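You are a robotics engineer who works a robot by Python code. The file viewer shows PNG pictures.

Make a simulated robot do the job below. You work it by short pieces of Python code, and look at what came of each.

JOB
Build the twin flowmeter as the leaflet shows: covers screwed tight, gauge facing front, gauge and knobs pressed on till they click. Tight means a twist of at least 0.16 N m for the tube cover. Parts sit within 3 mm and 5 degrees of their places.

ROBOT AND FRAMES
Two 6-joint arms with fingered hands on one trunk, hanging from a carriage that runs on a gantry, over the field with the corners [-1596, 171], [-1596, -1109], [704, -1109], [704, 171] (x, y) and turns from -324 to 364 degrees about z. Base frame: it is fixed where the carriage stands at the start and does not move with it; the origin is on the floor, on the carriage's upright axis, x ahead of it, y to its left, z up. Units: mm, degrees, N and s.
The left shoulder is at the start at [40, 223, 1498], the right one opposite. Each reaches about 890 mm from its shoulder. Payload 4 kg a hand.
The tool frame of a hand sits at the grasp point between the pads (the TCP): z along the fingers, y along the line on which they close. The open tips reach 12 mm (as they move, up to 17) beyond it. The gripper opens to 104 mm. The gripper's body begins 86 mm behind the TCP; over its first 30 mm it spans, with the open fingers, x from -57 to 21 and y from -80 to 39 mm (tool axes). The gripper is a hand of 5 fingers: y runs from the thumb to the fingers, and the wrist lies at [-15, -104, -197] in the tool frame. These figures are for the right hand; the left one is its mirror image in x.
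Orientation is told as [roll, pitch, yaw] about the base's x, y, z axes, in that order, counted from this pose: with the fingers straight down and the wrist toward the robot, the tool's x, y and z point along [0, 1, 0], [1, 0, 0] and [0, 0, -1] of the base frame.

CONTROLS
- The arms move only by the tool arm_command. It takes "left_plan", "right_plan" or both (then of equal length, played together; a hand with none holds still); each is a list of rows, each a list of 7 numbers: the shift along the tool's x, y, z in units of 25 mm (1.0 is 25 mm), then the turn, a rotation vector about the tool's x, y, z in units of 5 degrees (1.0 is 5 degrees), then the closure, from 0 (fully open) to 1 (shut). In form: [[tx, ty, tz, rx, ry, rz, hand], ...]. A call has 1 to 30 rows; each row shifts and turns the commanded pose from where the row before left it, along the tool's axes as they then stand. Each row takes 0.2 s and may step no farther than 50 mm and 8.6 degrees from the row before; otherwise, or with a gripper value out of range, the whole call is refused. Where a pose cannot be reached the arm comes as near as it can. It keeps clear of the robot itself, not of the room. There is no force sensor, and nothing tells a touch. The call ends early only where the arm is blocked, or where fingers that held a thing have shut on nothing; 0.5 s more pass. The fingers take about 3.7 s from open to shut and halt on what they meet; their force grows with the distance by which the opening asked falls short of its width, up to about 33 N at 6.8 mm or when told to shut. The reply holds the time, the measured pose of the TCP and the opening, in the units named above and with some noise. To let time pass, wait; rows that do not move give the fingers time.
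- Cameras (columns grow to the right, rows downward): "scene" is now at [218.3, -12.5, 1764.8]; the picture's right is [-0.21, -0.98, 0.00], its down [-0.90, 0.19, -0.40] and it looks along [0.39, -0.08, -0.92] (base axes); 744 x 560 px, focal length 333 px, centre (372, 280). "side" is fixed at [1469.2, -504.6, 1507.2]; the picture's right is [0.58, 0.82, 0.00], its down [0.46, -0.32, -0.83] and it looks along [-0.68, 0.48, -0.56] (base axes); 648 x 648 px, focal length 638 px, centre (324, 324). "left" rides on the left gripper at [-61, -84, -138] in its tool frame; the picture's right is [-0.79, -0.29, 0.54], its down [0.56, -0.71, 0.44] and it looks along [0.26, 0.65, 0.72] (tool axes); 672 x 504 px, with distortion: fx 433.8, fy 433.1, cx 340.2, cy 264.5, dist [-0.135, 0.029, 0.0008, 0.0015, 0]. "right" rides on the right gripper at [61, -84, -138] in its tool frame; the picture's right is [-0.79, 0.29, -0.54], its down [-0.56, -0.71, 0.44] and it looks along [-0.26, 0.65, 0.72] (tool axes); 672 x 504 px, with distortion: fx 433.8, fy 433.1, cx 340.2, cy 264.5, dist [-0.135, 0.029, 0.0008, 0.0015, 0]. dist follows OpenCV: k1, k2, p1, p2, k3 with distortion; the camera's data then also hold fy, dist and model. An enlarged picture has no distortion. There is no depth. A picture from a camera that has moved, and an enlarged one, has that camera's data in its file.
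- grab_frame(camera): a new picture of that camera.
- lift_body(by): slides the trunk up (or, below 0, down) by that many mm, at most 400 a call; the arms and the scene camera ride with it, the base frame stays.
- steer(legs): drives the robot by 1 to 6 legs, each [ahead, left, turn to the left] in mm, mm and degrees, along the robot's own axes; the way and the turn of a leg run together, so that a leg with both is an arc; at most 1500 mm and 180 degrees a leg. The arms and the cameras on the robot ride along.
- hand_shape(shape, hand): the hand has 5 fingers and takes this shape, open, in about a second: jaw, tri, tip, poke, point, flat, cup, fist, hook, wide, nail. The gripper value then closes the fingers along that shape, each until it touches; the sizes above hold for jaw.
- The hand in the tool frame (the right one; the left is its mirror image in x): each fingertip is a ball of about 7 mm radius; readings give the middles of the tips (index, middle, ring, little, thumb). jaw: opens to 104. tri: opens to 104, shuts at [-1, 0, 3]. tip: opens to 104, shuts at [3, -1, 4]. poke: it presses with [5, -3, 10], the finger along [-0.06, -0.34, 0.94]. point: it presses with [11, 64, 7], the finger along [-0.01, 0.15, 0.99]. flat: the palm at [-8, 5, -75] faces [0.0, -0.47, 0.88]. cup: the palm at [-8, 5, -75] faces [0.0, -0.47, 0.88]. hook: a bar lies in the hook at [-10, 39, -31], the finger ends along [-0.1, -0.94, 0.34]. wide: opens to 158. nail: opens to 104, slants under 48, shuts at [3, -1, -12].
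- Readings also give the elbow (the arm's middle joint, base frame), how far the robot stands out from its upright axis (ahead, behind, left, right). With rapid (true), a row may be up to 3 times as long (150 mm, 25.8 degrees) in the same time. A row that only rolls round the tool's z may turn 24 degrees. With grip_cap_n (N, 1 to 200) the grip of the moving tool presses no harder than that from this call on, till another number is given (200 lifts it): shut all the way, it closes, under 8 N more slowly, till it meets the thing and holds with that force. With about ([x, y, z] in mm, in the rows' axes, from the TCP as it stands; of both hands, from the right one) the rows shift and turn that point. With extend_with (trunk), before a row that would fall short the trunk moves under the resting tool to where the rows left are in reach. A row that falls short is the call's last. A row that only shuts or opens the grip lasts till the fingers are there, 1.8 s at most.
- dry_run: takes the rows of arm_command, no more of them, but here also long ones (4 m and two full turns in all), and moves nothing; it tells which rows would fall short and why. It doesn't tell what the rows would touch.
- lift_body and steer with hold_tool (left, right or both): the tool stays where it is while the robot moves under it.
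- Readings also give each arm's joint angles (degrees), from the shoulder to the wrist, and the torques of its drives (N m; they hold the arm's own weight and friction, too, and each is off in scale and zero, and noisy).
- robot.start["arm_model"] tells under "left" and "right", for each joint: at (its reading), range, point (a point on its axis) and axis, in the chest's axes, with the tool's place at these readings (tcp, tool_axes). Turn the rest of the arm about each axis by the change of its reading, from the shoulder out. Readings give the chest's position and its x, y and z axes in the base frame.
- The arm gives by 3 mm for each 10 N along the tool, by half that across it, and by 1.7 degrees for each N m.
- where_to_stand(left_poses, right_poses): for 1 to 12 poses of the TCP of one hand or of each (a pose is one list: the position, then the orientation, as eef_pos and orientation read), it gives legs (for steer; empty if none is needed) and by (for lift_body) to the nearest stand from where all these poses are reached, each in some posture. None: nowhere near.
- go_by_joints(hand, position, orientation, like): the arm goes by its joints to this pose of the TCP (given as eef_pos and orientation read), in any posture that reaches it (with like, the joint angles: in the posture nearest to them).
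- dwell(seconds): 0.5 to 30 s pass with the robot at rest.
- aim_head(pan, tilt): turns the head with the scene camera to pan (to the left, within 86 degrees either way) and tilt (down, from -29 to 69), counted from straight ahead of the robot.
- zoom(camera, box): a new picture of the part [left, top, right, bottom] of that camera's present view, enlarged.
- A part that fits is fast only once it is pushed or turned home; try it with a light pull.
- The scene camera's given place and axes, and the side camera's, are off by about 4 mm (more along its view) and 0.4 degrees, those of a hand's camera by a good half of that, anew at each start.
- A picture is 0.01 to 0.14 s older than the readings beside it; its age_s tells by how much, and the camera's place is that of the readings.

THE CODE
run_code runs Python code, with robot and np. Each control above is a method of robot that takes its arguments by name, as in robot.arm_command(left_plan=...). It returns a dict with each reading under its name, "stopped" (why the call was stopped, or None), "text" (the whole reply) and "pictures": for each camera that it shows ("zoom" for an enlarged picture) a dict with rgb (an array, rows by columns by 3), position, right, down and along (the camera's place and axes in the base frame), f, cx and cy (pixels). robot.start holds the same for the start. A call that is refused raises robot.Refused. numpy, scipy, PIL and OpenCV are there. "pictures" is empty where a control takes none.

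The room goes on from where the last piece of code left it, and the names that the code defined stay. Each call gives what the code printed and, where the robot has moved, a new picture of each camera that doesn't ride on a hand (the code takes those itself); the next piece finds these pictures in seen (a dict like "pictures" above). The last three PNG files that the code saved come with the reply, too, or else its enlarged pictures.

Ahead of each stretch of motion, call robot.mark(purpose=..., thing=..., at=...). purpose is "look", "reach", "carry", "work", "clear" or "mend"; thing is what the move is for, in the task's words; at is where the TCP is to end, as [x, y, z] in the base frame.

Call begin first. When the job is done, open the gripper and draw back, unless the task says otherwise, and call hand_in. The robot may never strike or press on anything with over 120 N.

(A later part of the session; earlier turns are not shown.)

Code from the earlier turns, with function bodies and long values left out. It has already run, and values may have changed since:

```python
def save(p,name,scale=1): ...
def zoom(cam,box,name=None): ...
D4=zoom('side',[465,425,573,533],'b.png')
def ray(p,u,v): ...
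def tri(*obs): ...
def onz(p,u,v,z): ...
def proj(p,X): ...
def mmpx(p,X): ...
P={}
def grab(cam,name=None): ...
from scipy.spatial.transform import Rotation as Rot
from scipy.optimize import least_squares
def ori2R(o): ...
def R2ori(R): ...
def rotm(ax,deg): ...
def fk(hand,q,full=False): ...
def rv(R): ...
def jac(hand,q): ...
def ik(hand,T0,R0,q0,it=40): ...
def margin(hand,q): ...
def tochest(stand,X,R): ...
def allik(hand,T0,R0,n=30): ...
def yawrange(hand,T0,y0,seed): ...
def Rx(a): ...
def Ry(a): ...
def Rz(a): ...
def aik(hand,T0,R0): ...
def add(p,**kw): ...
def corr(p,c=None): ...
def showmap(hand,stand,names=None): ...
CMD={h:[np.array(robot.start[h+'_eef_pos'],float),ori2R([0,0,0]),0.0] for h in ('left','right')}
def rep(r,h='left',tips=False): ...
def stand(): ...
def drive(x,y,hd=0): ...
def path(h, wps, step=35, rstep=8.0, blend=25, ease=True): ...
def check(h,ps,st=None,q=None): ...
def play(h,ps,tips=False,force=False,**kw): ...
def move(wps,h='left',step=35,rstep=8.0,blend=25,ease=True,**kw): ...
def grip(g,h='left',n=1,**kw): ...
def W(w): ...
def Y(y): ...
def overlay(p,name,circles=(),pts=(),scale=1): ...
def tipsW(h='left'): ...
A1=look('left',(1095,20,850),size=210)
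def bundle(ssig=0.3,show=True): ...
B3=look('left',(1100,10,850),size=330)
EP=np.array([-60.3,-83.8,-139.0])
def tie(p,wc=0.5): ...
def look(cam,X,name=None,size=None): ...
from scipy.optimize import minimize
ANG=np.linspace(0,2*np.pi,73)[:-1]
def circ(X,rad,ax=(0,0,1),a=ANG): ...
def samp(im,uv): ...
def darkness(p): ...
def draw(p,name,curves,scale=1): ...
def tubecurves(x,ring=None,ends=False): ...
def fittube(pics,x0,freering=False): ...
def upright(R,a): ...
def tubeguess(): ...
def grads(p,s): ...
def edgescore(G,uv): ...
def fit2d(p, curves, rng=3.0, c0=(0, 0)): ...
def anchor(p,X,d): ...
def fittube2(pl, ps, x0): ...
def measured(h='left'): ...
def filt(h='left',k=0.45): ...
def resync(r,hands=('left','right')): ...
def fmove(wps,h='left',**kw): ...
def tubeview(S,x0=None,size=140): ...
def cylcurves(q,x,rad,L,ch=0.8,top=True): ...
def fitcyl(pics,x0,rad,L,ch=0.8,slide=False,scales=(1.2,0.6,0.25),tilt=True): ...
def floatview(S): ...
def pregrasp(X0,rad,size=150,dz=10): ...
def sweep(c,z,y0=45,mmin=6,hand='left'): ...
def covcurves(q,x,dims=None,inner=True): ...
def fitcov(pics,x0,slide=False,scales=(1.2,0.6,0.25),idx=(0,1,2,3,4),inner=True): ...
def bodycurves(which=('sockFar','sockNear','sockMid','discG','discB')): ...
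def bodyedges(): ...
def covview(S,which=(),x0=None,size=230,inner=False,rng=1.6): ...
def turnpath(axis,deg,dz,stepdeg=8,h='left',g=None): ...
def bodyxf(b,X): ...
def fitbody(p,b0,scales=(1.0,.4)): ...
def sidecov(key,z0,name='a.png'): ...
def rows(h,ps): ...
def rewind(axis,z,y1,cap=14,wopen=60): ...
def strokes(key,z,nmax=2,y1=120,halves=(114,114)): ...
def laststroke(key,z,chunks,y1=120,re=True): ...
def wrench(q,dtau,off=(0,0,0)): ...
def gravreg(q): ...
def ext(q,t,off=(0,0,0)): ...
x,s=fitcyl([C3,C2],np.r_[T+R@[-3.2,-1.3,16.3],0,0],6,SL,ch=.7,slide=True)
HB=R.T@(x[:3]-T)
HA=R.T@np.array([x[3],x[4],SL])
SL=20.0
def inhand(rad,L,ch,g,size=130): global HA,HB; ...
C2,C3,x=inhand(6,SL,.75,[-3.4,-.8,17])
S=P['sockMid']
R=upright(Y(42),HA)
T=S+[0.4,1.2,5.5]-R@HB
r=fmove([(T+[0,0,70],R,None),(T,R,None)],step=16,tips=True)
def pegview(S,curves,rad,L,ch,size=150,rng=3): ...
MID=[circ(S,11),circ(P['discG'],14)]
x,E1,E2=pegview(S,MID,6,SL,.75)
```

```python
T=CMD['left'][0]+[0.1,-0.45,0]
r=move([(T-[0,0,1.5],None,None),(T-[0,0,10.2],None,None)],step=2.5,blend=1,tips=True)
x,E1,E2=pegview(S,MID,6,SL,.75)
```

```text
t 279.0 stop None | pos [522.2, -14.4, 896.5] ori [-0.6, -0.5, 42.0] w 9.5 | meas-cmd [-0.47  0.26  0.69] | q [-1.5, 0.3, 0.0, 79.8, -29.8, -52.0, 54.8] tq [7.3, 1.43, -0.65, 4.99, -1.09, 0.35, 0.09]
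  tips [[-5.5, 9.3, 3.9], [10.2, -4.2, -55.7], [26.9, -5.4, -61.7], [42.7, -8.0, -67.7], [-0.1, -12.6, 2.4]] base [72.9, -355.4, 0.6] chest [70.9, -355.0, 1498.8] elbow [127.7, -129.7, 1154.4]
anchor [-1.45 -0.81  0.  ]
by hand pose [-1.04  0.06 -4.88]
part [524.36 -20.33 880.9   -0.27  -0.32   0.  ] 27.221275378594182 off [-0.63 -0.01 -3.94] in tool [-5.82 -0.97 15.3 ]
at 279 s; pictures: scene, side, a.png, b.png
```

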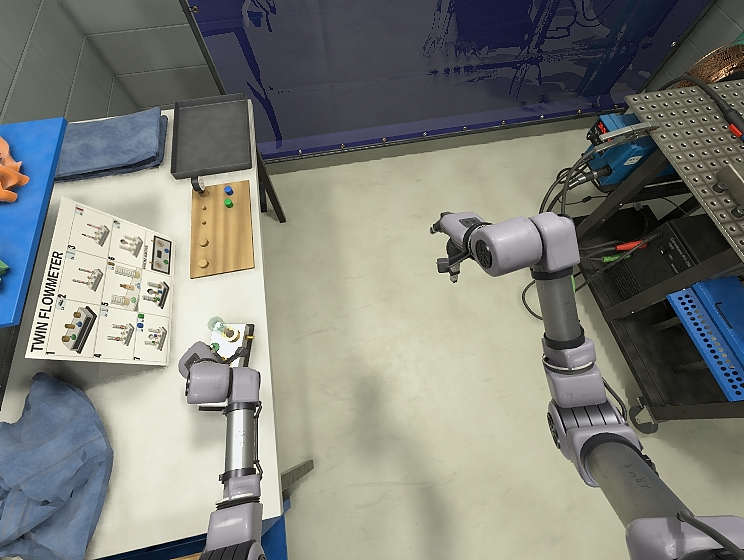

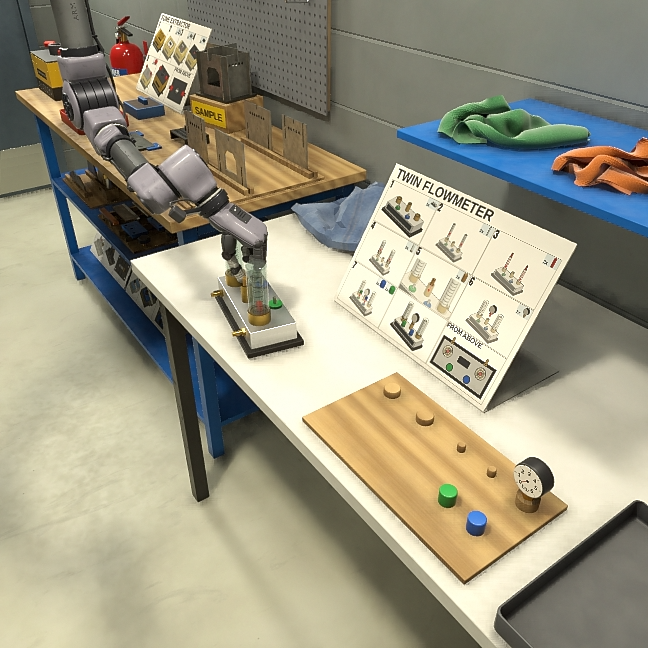

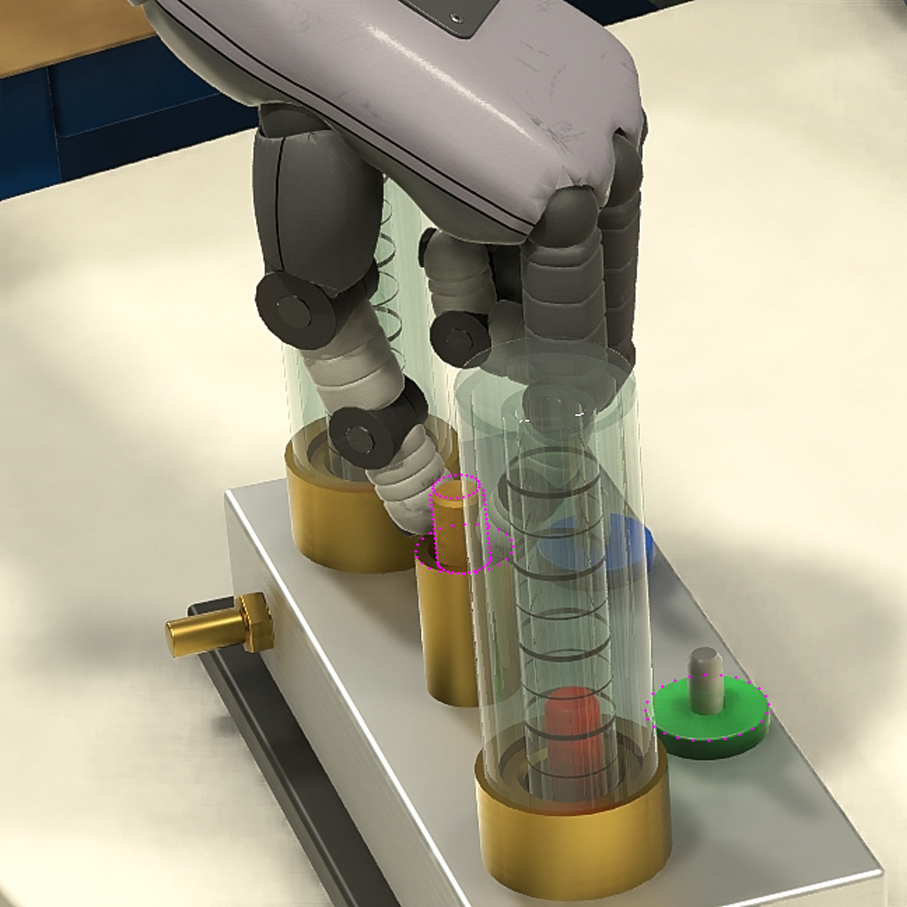

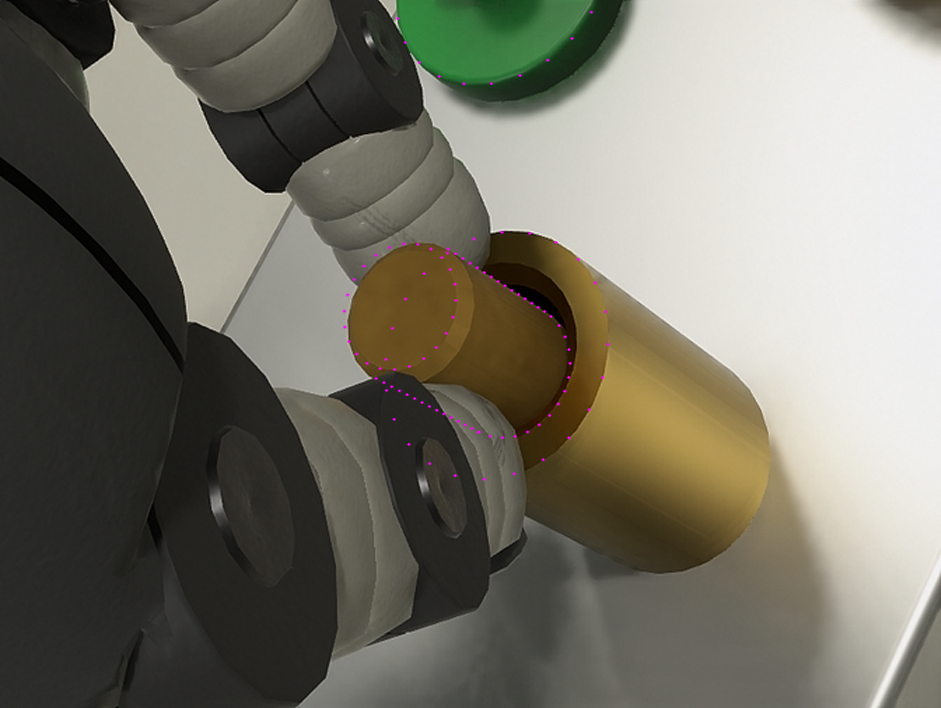

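```python
robot.mark(purpose='clear',thing='brass insert',at=[523,-14,1005])
r=grip(W(26))
E1=look('side',S+[0,0,25],'a.png');E2=look('left',S,'b.png',size=130)
```

```text
t 281.3 stop None | pos [522.7, -15.3, 895.2] ori [-0.6, -0.6, 41.9] w 25.4 | meas-cmd [ 0.03 -0.64 -0.61] | q [-1.3, 0.3, 0.0, 79.5, -29.8, -51.9, 54.8] tq [8.55, 0.74, -0.57, 5.88, -1.19, 0.31, 0.03]
  tips [[-7.1, 19.1, 4.1], [9.6, -3.5, -47.0], [25.9, -7.2, -55.3], [41.9, -9.0, -62.1], [0.1, -21.9, 3.7]] base [72.9, -355.4, 0.6] chest [71.0, -355.1, 1498.8] elbow [129.7, -131.4, 1154.1]
at 281 s; pictures: scene, side, a.png, b.png
```

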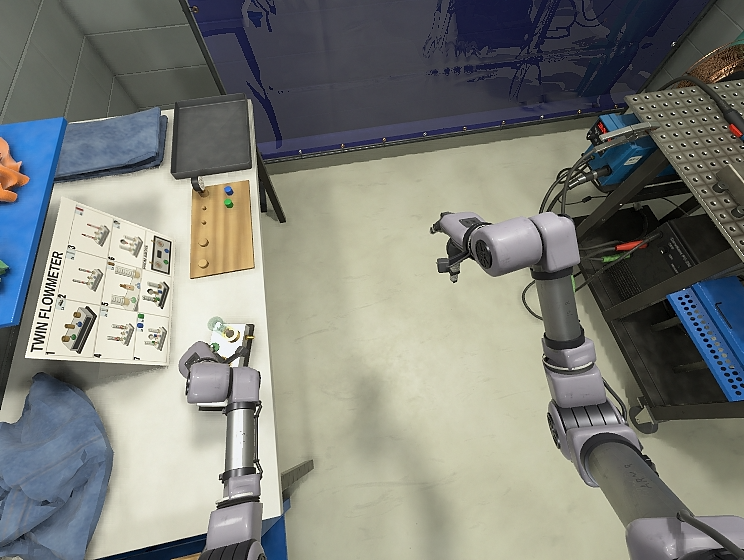

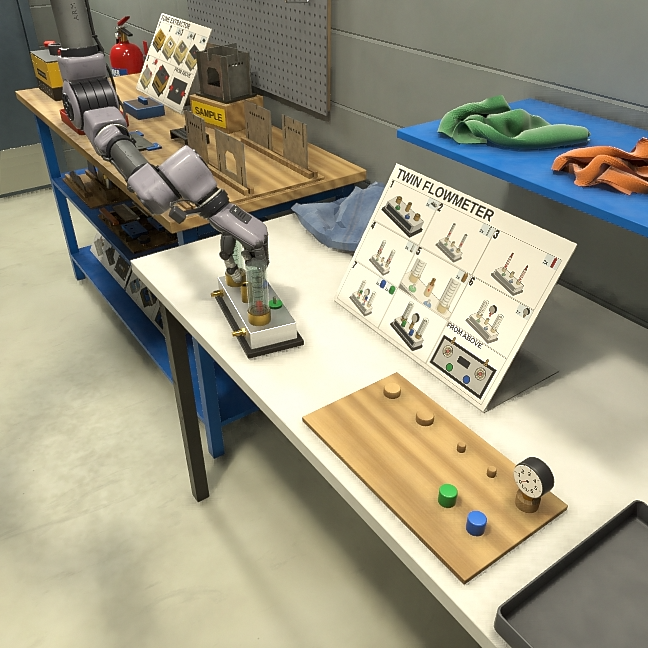

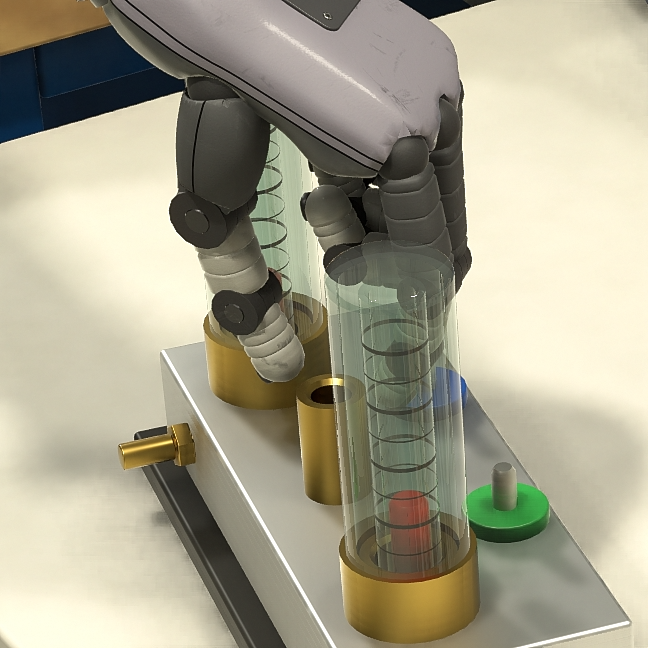

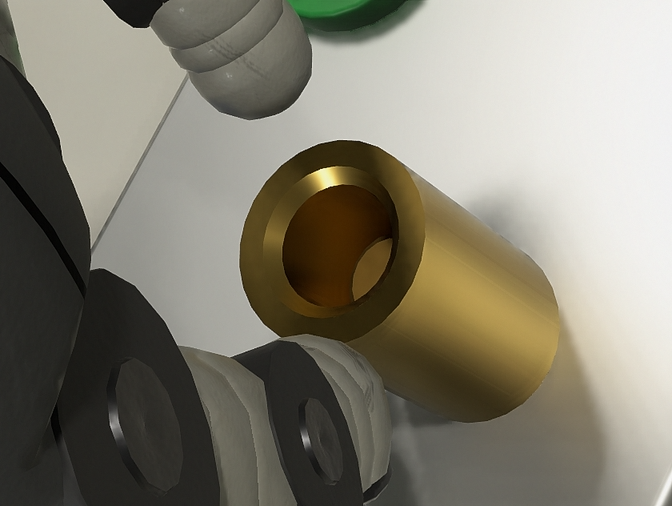

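```python
anchor(E2,S,fit2d(E2,MID,3));draw(E2,'c.png',MID+[circ(np.r_[S[:2],868.8],5.25),circ(S-[0,0,1.6],6.6)])
def gcurves(q,g):
    c=g[:3];n=np.array([np.cos(np.radians(g[3])),np.sin(np.radians(g[3])),np.sin(np.radians(g[4]))]);n/=np.linalg.norm(n);rad,th,rf=g[5:8]
    e1=q['position']-c;sgn=np.sign(e1@n);e1=e1-n*(e1@n);dist=np.linalg.norm(e1);e1/=dist;e2=np.cross(n,e1);al=np.arccos(min(rad/dist,1))
    pt=lambda h,rr,a:c+np.outer(h+0*a,n)+rr*(np.outer(np.cos(a),e1)+np.outer(np.sin(a),e2))
    hs=np.linspace(-th/2+2,th/2-2,30);o=np.ones(30)
    return [pt(hs,rad,al*o),pt(hs,rad,-al*o),pt(-sgn*(th/2-.7),rad-.4,np.linspace(-al,al,45)),pt(sgn*th/2,rf,ANG)]
def fitgauge(pics,g0,idx,scales=(2,1,.4),extra=None):
    qs=[corr(p) for p in pics];g=np.array(g0,float);idx=list(idx)
    for s in scales:
        Gs=[grads(p,max(s/mmpx(q,g[:3]),1)) for p,q in zip(pics,qs)]
        def f(y):
            z=g.copy();z[idx]=y
            return -sum(edgescore(G,proj(q,c))*len(c)/45 for q,G in zip(qs,Gs) for c in gcurves(q,z))
        o=minimize(f,g[idx],method='Nelder-Mead',options=dict(initial_simplex=np.vstack([g[idx],g[idx]+np.eye(len(idx))*s]),xatol=.02,fatol=1e-4,maxiter=1200));g[idx]=o.x
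    return g,-o.fun
X,e=tri((corr(D4),375,339),(corr(A1),261,89),(corr(B3),325,130));print('hub',X,e)
G0,s=fitgauge([D4,A1,B3],np.r_[X+[0,12.5,0],-90,0,25,24,23],[0,1,2,3,5,6,7]);print(G0,s)
hold=[circ(np.r_[G0[:2],807.7],15),circ(np.r_[G0[:2],823.7],15)]
draw(D4,'a.png',gcurves(corr(D4),G0)+hold,1.4);draw(A1,'b.png',gcurves(corr(A1),G0)+hold,1.4)
d=P['cFR']-P['cNR']+P['cFL']-P['cNL'];BYAW=np.degrees(np.arctan2(d[1],d[0]));print(BYAW)
```

```text
hub [1149.43   48.88  861.74] [0.05, 0.11, 0.12]
[1149.5    61.14  861.89  -90.48    0.     24.92   23.79   23.49] 93.07710193504253
-12.084778443862655
at 281 s; pictures: c.png, a.png, b.png
```

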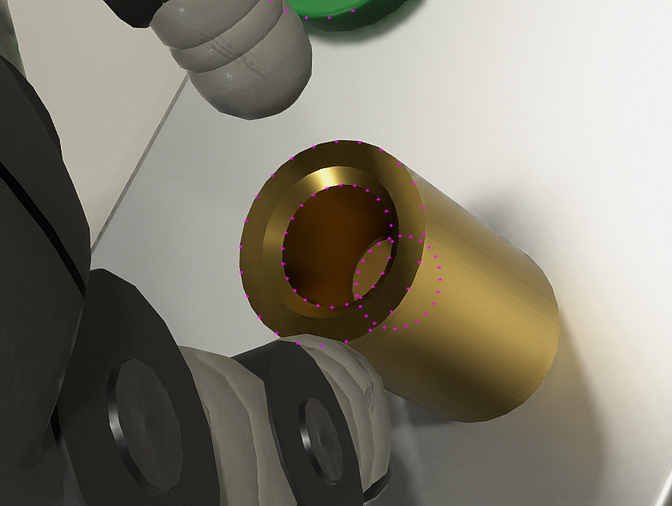

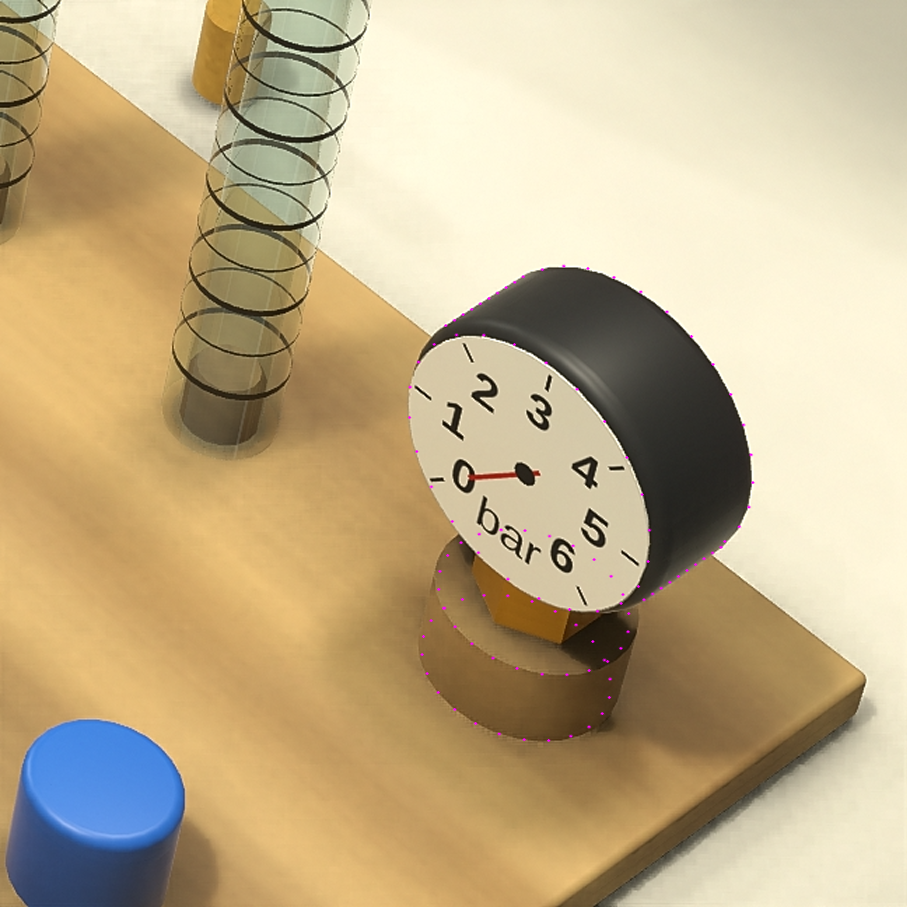

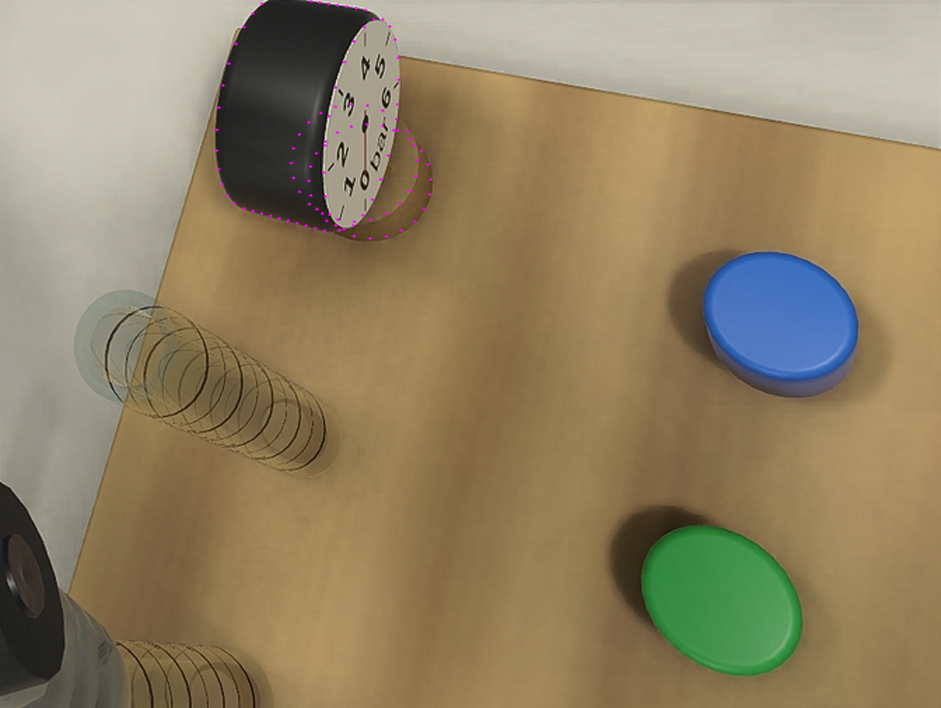

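```python
T=CMD['left'][0]
r=fmove([(T+[0,0,95],None,None),([540,0,1008],Y(60),W(60))],step=22,blend=10)
robot.mark(purpose='reach',thing='gauge',at=[1150,62,871])
r=drive(stand()[0]+610,-295)
r=rep(robot.hand_shape(shape='tri',hand='left'),tips=True);CMD['left'][2]=0.0;filt()
R=Y(89.5)@rotm([0,1,0],7);print('tool x (little finger side)',R[:,0])
T=G0[:3]+[0.9,0.9,5]-R@[1.0,-0.5,3.5]
r=fmove([(T+[0,0,45],R,W(46)),(T,R,W(46))],step=18,tips=True,grip_cap_n=28)
B1=look('left',G0[:3],size=240);B2=look('side',G0[:3]+[0,0,10])
g,s=fitgauge([B1],G0+np.r_[1,1,0,0,0,0,0,0],[0,1]);T,R=B1['est'];it=R.T@(g[:3]-T);print(g,'in tool',it)
draw(B1,'a.png',gcurves(corr(B1),g),1.2);draw(B2,'b.png',gcurves(corr(B2),G0),1.2)
```

```text
t 283.3 stop None | pos [539.8, -0.4, 1007.6] ori [0.0, 0.0, 59.9] w 60.4 | meas-cmd [-0.2 -0.4 -0.4] | q [5.4, -1.4, 0.0, 92.8, -33.2, -79.0, 60.0] tq [10.96, 0.37, -0.62, 5.72, -1.44, 0.38, 0.02]
t 286.8 stop None | pos [1157.9, 46.1, 1007.6] ori [0.2, 0.0, 58.8] w 60.4 | meas-cmd [ 0.38 -0.42 -0.1 ] | q [5.4, -1.3, 0.0, 92.7, -33.1, -78.9, 59.9] tq [10.18, 0.77, -0.38, 6.2, -1.44, 0.4, 0.11]
  tips [[-9.4, 35.8, 4.2], [9.6, -3.5, -47.0], [25.9, -7.2, -55.3], [41.9, -9.0, -62.1], [0.0, -37.4, 3.3]] base [683.3, -301.2, -0.5] chest [680.4, -300.3, 1498.9] elbow [787.4, -85.2, 1157.3]
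t 287.7 stop None | pos [1158.3, 47.4, 1007.3] ori [0.2, 0.0, 58.8] w 96.4 | meas-cmd [ 0.78  0.88 -0.4 ] | q [5.4, -1.3, 0.0, 92.7, -33.1, -78.9, 60.0] tq [10.45, 0.78, -0.38, 6.16, -1.4, 0.34, 0.03]
  tips [[-10.2, 57.6, 3.0], [9.6, 54.2, 3.5], [25.9, -7.2, -55.3], [41.9, -9.0, -62.1], [0.5, -59.1, 2.0]] base [683.7, -301.2, -0.5] chest [681.5, -300.6, 1499.4] elbow [787.4, -85.2, 1157.3]
tool x (little finger side) [-0.99  0.01  0.12]
t 290.1 stop None | pos [1152.8, 64.1, 870.4] ori [7.1, 0.1, 89.6] w 44.0 | meas-cmd [0.97 1.57 0.16] | q [21.0, -0.9, 0.0, 44.7, -38.9, -76.6, 101.0] tq [14.09, 0.75, -0.62, 4.69, -1.38, -0.26, 0.07]
  tips [[-8.1, 29.8, 3.7], [10.3, 30.2, 3.1], [26.0, -7.1, -54.9], [41.9, -9.0, -62.1], [0.4, -30.6, 2.7]] base [683.7, -301.2, -0.5] chest [681.5, -300.6, 1499.4] elbow [873.6, -80.1, 1188.3]
[1150.19   61.9   861.89  -90.48    0.     24.92   23.79   23.49] in tool [ 1.22 -1.76  8.71]
at 290 s; pictures: scene, side, a.png, b.png
```

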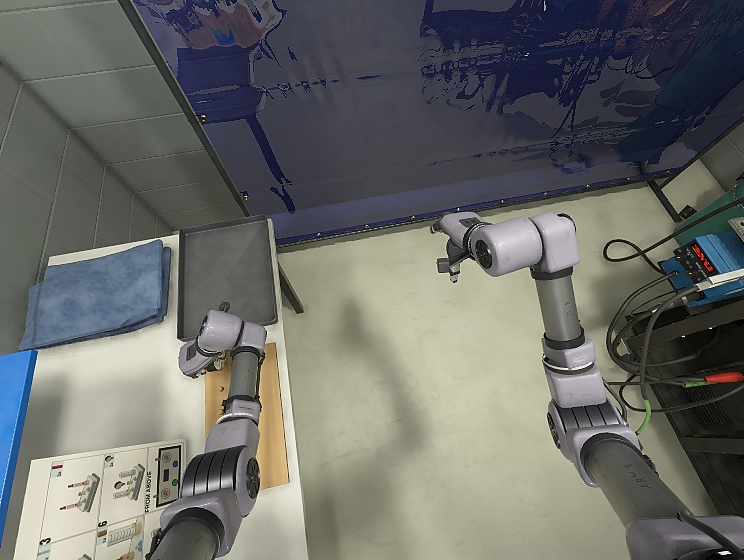

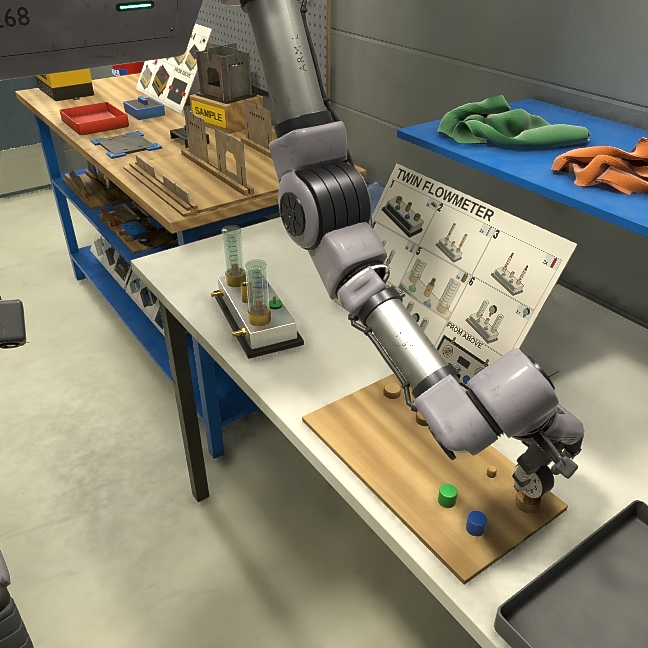

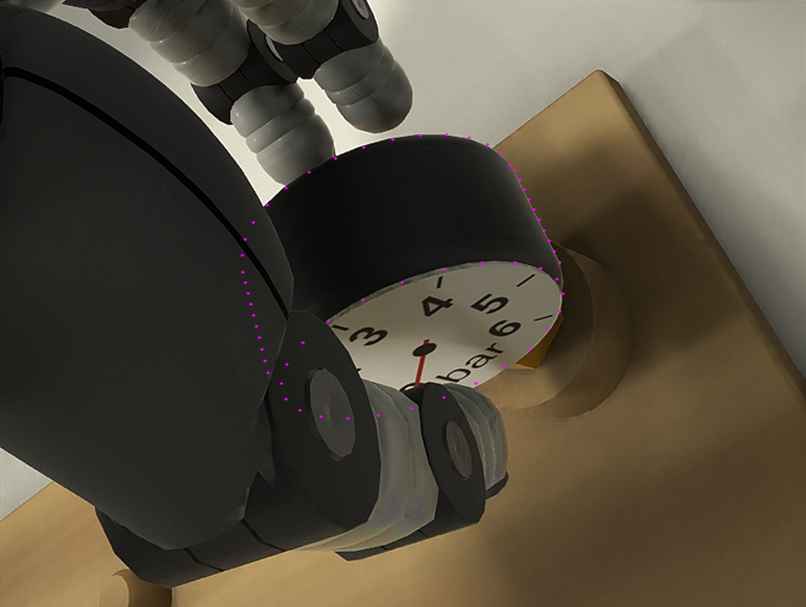

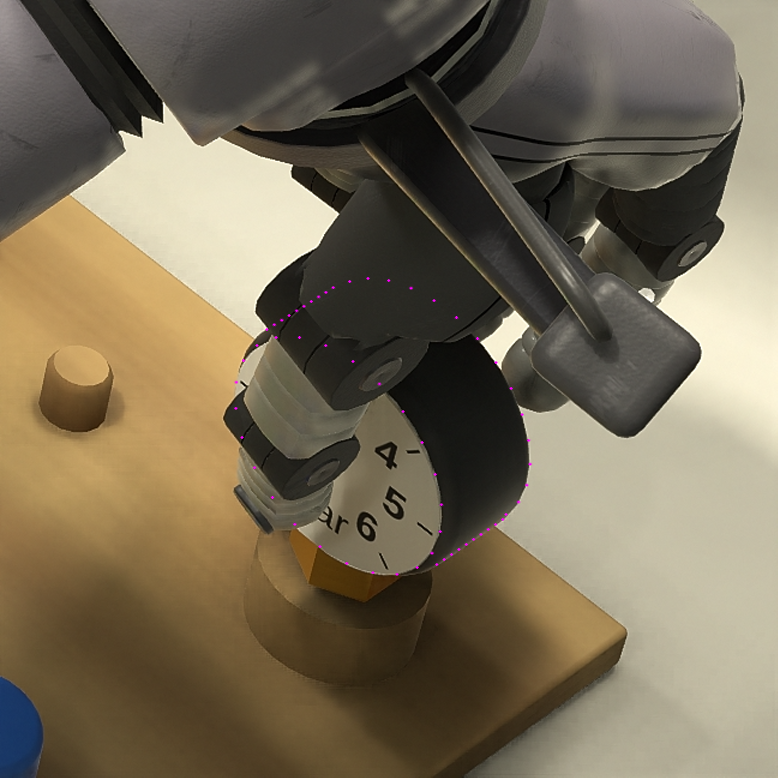

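```python
T,R,g_=CMD['left'];T=T+R@[0,-1.0,0]
r=play('left',[(T,R,W(38)),(T,R,1.0)],tips=True,grip_cap_n=28)
assert 12<r['left_gripper_width']<27
GB=look('left',G0[:3],size=240);g,s=fitgauge([GB],g,[0,1,3],scales=(1,.4));T_,R_=GB['est'];GC=R_.T@(g[:3]-T_);print(g,'in tool',GC);draw(GB,'c.png',gcurves(corr(GB),g),1.2)
TIL=rotm([0,1,0],7)
for yw in (-95,-88,-80):
    ps=path('left',[(T+[0,0,32],None,None),([1135,20,1050],Y(0)@TIL,None)][:1]+[([1143,42,975],Y(0)@TIL,None),([1135,20,1050],Y(yw)@TIL,None)],step=12,rstep=8.3,blend=8)
    c=check('left',ps);print(yw,len(ps),c)
    if c[0]=='ok' and c[1]>4: break
else: raise RuntimeError('no way')
robot.mark(purpose='carry',thing='gauge',at=[525,-19,932])
r=play('left',ps,tips=True);filt()
T,R,_=CMD['left']
C2=look('side',T-[0,0,20],'a.png');C3=look('left',T+R@GC,'b.png',size=240)
```

```text
t 291.9 stop None | pos [1150.8, 60.9, 869.0] ori [7.0, 0.2, 89.6] w 17.4 | meas-cmd [-1.36 -1.29 -1.37] | q [21.0, -1.0, 0.0, 44.4, -39.1, -76.4, 101.2] tq [14.2, 0.8, -0.55, 4.89, -1.43, -0.4, 0.04]
  tips [[-7.1, 16.8, 4.0], [10.3, 15.7, 4.3], [25.9, -7.5, -59.8], [41.8, -9.8, -65.4], [-0.1, -16.1, 2.5]] base [683.7, -301.2, -0.5] chest [681.5, -300.7, 1499.4] elbow [874.3, -83.8, 1189.7]
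[1148.12   61.03  861.89  -88.92    0.     24.92   23.79   23.49] in tool [1.8  0.14 7.38]
-95 27 ('ok', 15.2, 9.2, array([  12.,   28.,    0.,   98.,   67., -100.,  -83.]))
t 297.7 stop None | pos [1135.9, 19.3, 1050.2] ori [6.7, -0.1, -95.4] w 17.3 | meas-cmd [ 0.9 -0.7  0.2] | q [12.6, 27.9, 0.0, 97.3, 66.8, -100.5, -83.6] tq [12.43, 7.14, -0.58, 4.74, -0.06, 0.05, 0.07]
  tips [[-7.1, 16.8, 4.0], [9.7, 14.7, 3.1], [26.2, -3.4, -66.3], [42.5, -7.1, -70.8], [-1.6, -17.0, 2.9]] base [683.7, -301.2, -0.5] chest [681.5, -300.6, 1499.4] elbow [816.6, 80.0, 1208.0]
at 298 s; pictures: scene, side, c.png, a.png, b.png
```

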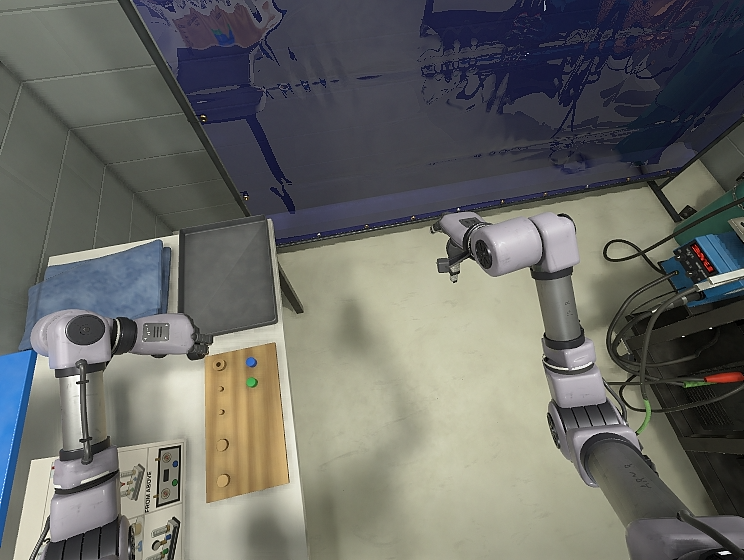

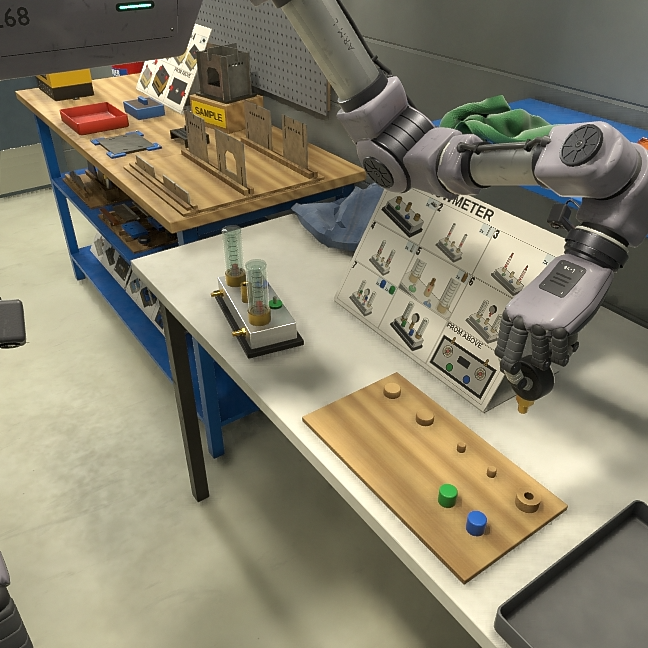

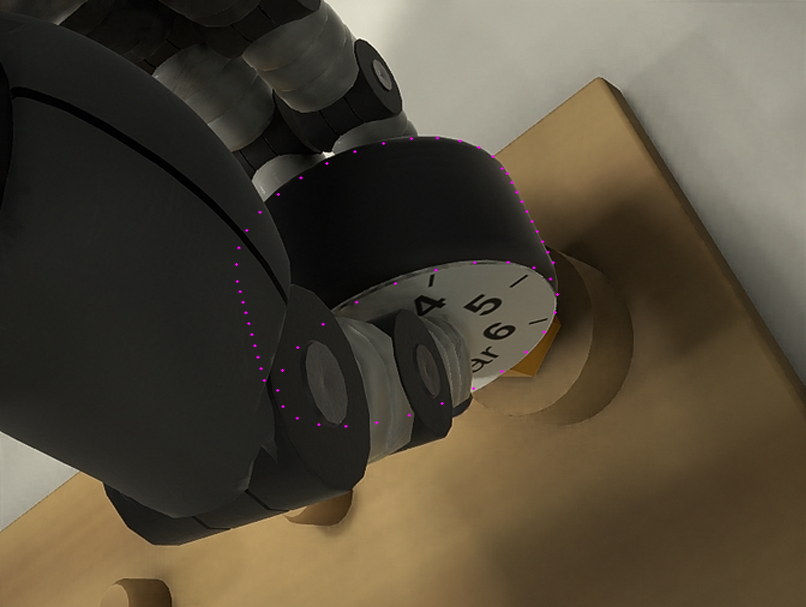

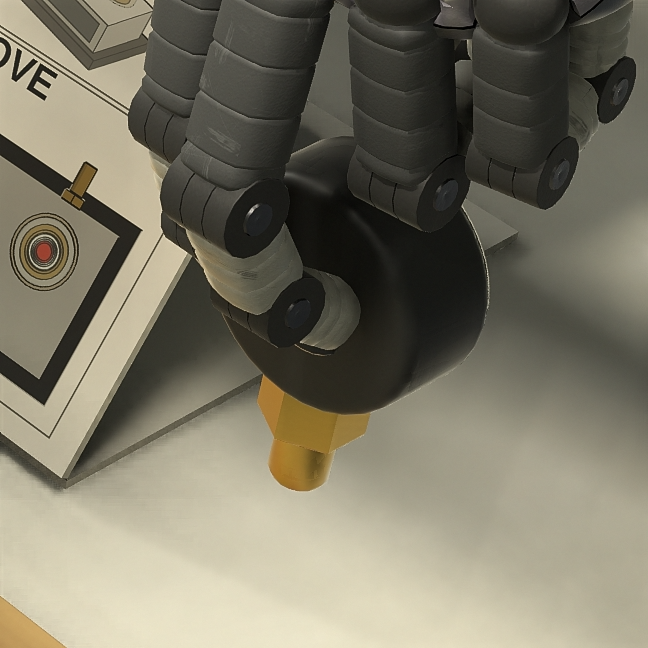

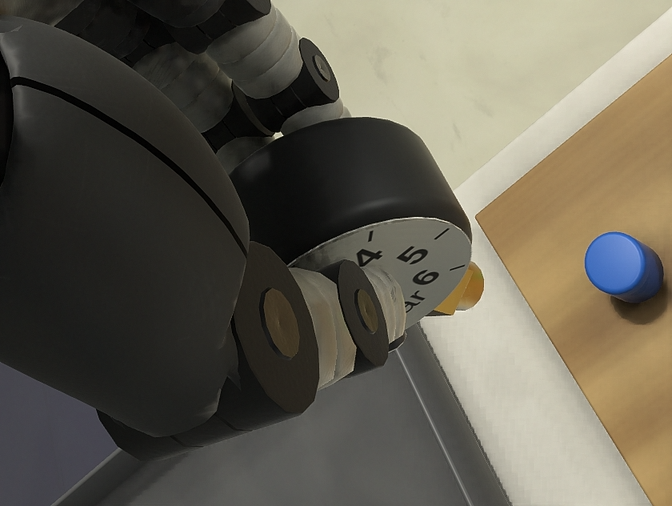

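```python
for u,v in ((497/1.4,625/1.4),(563/1.4,644/1.4),(474/1.4,575/1.4)):
    d=onz(corr(D4),u,v,823.7)-G0[:3];print(d,np.hypot(*d[:2]),np.degrees(np.arctan2(d[1],d[0]))-G0[3])
def onplane(q,u,v,X,n):
    o,d=ray(q,u,v);return o+d*((X-o)@n)/(d@n)
n0=np.array([np.cos(np.radians(G0[3])),np.sin(np.radians(G0[3])),0]);RG0=np.array([n0,np.cross([0,0,1],n0),[0,0,1]]).T
for u,v in ((435,335.5),(446,333.5),(444,394),(456,403),(413,419),(419,432),(394,268),(391,279)):
    d=RG0.T@(onplane(corr(D4),u,v,G0[:3]+n0*12.2,n0)-G0[:3]);print(d,np.hypot(*d[1:]),np.degrees(np.arctan2(d[1],d[2])))
C4=look('left',T+R@GC+[0,10,-25],'b.png',size=110)
```

```text
[ -0.21  -8.67 -38.19] 8.672298374650762 -0.912894395595643
[  8.53  -3.05 -38.19] 9.054368126626295 70.8110339865762
[ -9.26  -3.59 -38.19] 9.92730445878492 -68.3389682438906
[12.2  13.37 13.13] 18.74516189543005 45.515946666174045
[12.2  15.69 15.89] 22.331939313751462 44.63568168936344
[12.2  18.98 -0.24] 18.98349735373963 90.72186349562561
[12.2  22.19 -0.08] 22.19389227731838 90.2085030909522
[ 12.2   13.59 -13.46] 19.129814637992727 134.7237398497071
[ 12.2   15.76 -15.63] 22.1983525598545 134.7669184615473
[12.2   0.06 22.28] 22.280760009591027 0.14709686876091102
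[12.2   0.03 18.82] 18.815487217529697 0.09491209902761333
at 298 s; pictures: b.png
```

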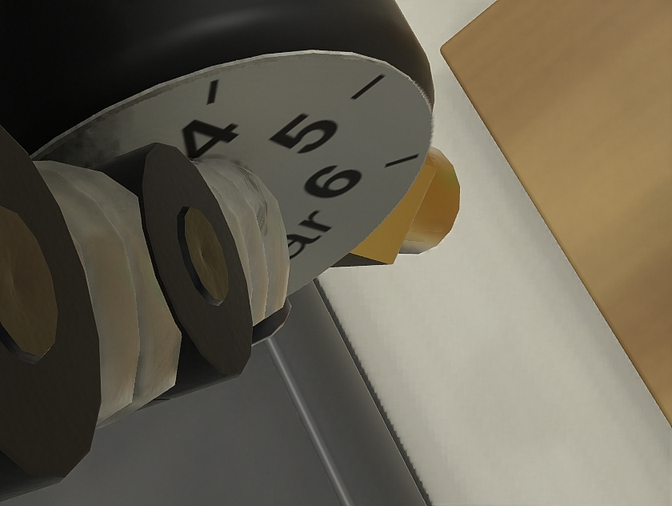

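```python
def tick(a,rr): return np.array([12.2,rr*np.sin(np.radians(a)),rr*np.cos(np.radians(a))])
def hexc(a,rh,hh): return np.array([rh*np.cos(np.radians(a)),rh*np.sin(np.radians(a)),-hh])
T,R=C4['est'];RGi=R@GB['est'][1].T@RG0;Ci=T+R@GC
def pose(y): return Ci+y[:3],Rot.from_rotvec(np.radians(y[3:6])).as_matrix()@RGi
def res(y):
    C,RG=pose(y);sl,rh,hh=y[6:9];r=[];q=corr(C4)
    for X,uv in ((tick(45,18.9),(209.5,104)),(tick(45,22.25),(217,80)),(tick(90,18.9),(352,98)),(tick(90,22.25),(383,75)),(tick(135,18.9),(386,166)),(tick(135,22.25),(417,155.5)),(hexc(0,rh,hh),(393,264)),(hexc(60,rh,hh),(435,168))):
        r+=list((proj(q,C+RG@X)-uv)/2)
    q=corr(C2)
    for a,uv in ((120,(258,402)),(180,(274,438)),(240,(328,453)),(300,(365,433))): r+=list((proj(q,C+RG@hexc(a,rh,hh)+q['right']*sl)-uv)/1.5)
    for a,uv in ((0,(497/1.4,625/1.4)),(60,(563/1.4,644/1.4))): r+=list((proj(corr(D4),G0[:3]+RG0@hexc(a,rh,hh))-uv)/1.5)
    return np.r_[r,sl/1.5]
s=least_squares(res,np.r_[np.zeros(7),10,37]);y=s.x;print(y,s.cost)
def gfull(q,C,RG,Ls=53):
    n=RG[:,0];g=np.r_[C,np.degrees(np.arctan2(n[1],n[0])),np.degrees(np.arcsin(n[2])),G0[5:]];u=RG[:,2];l=Ls-37
    return gcurves(q,g)+cylcurves(q,np.r_[C-u*Ls,u[:2]/u[2]*l],6,l,.8,top=False)
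C,RG=pose(y);GC=R.T@(C-T);GR=R.T@RG;print(GC,'\n',RG)
draw(C2,'a.png',[c+corr(C2)['right']*y[6] for c in gfull(corr(C2),C,RG)],1.4);draw(C3,'b.png',gfull(corr(C3),C,RG),1.4);draw(C4,'c.png',gfull(corr(C4),C,RG))
```

```text
[-1.04  0.33  0.9  -0.5  -0.14  3.24  0.07 10.41 36.07] 9.194446422484113
[ 0.85 -0.09  6.36] 
 [[ 0.04 -1.    0.  ]
 [ 1.    0.04  0.01]
 [-0.01  0.    1.  ]]
at 298 s; pictures: a.png, b.png, c.png
```

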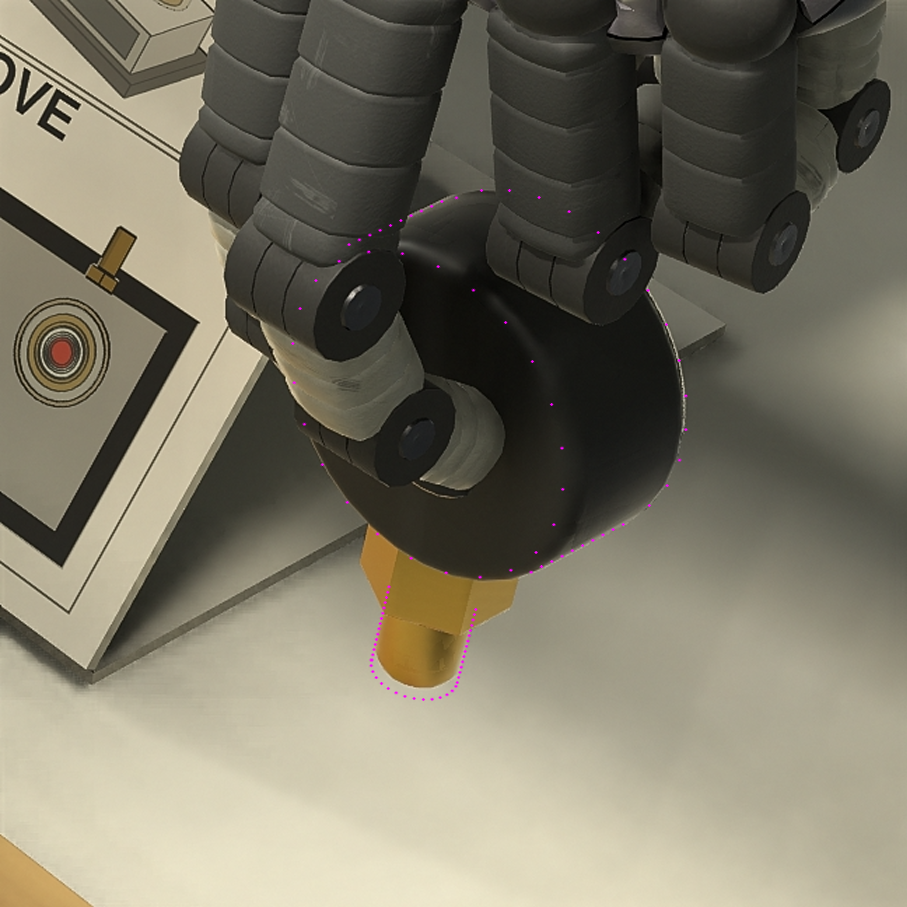

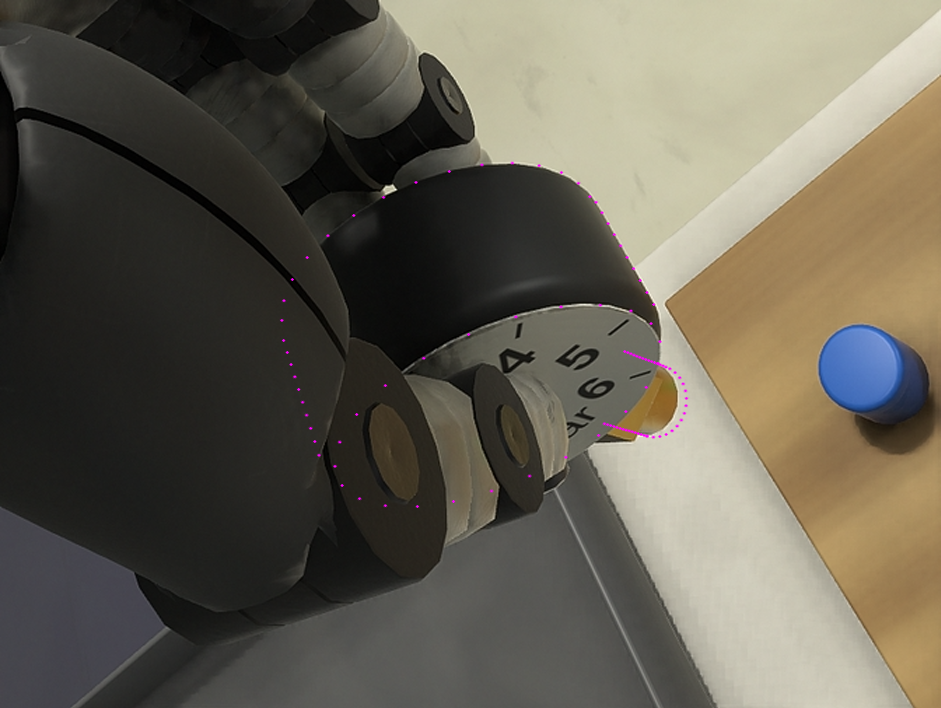

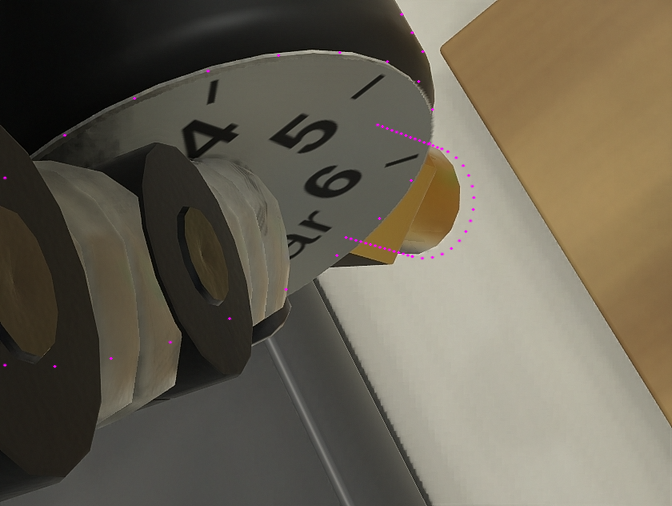

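```python
r=drive(stand()[0]-612,stand()[1]-39)
RGT=rotm([0,0,1],BYAW+90);R=RGT@GR.T;S=P['sockMid']
T=S+[0.8,1.1,51+6]-R@GC;print(T,R2ori(R))
ps=path('left',[(T+[0,0,65],R,None),(T,R,None)],step=14);print(check('left',ps),check('left',path('left',[(T+[0,0,65],R,None),(T-[0,0,40],R,None)],step=14)))
r=play('left',ps,tips=True);filt()
def gfull(q,C,RG):
    n=RG[:,0];g=np.r_[C,np.degrees(np.arctan2(n[1],n[0])),np.degrees(np.arcsin(n[2])),G0[5:]];u=RG[:,2]
    hx=np.vstack([np.linspace(C+RG@hexc(a,10.4,36.07),C+RG@hexc(a+60,10.4,36.07),12,endpoint=False) for a in range(0,360,60)])
    return gcurves(q,g)+cylcurves(q,np.r_[C-u*51,u[:2]/u[2]*15],6,15,1.3,top=False)+[hx]
def gaugeview():
    E1=look('side',S+[0,0,25]);E2=look('left',S+[0,10,10],size=220);p0=E2['position'].copy()
    cs=[circ(S,11),circ(np.r_[S[:2],848.75],11),circ(P['discB'],14)]
    E2['position']=E2['position']-[0.4,1.2,0];anchor(E2,S,fit2d(E2,cs,3));print('anchor',E2['position']-p0)
    T,R=E2['est'];T=E2['position']-R@EP;C=T+R@GC;RG=R@GR;print('stem end off',C-RG[:,2]*51-S,'centre',C,'yaw',np.degrees(np.arctan2(RG[1,0],RG[0,0])))
    for p,n in ((E1,'a.png'),(E2,'b.png')): draw(p,n,cs+gfull(corr(p),C,RG),scale=1.4)
    return C,RG,E1,E2
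C,RG,E1,E2=gaugeview()
```

```text
t 301.4 stop None | pos [525.1, -21.5, 1050.8] ori [6.6, 0.0, -95.3] w 17.0 | meas-cmd [-0.04  0.07  0.73] | q [12.5, 27.9, 0.0, 97.5, 66.8, -100.5, -83.3] tq [11.68, 7.59, -0.41, 5.02, 0.0, 0.19, 0.09]
  tips [[-6.6, 15.6, 2.8], [10.5, 16.3, 2.3], [26.2, -3.4, -66.3], [42.5, -7.1, -70.8], [-1.0, -17.6, 2.6]] base [71.2, -343.0, -0.5] chest [72.6, -341.0, 1498.6] elbow [210.2, 43.1, 1208.8]
[524.22 -18.96 948.05] [   6.79    0.69 -105.25]
('ok', 10.7, 5.3, array([  17.,   20.,    0.,   76.,   56.,  -99., -108.])) ('ok', 10.6, 5.3, array([  19.,   18.,    0.,   65.,   53.,  -94., -115.]))
t 303.7 stop None | pos [523.5, -18.9, 947.6] ori [6.8, 0.6, -105.2] w 17.0 | meas-cmd [-0.72  0.06 -0.45] | q [16.9, 19.8, 0.0, 75.0, 55.6, -98.7, -108.3] tq [12.73, 5.75, -0.49, 5.17, -0.11, -0.13, 0.01]
  tips [[-6.6, 15.6, 2.8], [10.5, 16.3, 2.3], [26.2, -3.4, -66.3], [42.5, -7.1, -70.8], [-1.0, -17.6, 2.6]] base [70.8, -343.1, -0.5] chest [72.3, -341.0, 1498.6] elbow [236.5, -1.4, 1196.5]
anchor [ 0.33 -0.27  0.  ]
stem end off [0.66 0.92 5.6 ] centre [525.66 -19.35 941.44] yaw 77.94713305004201
at 304 s; pictures: scene, side, a.png, b.png
```

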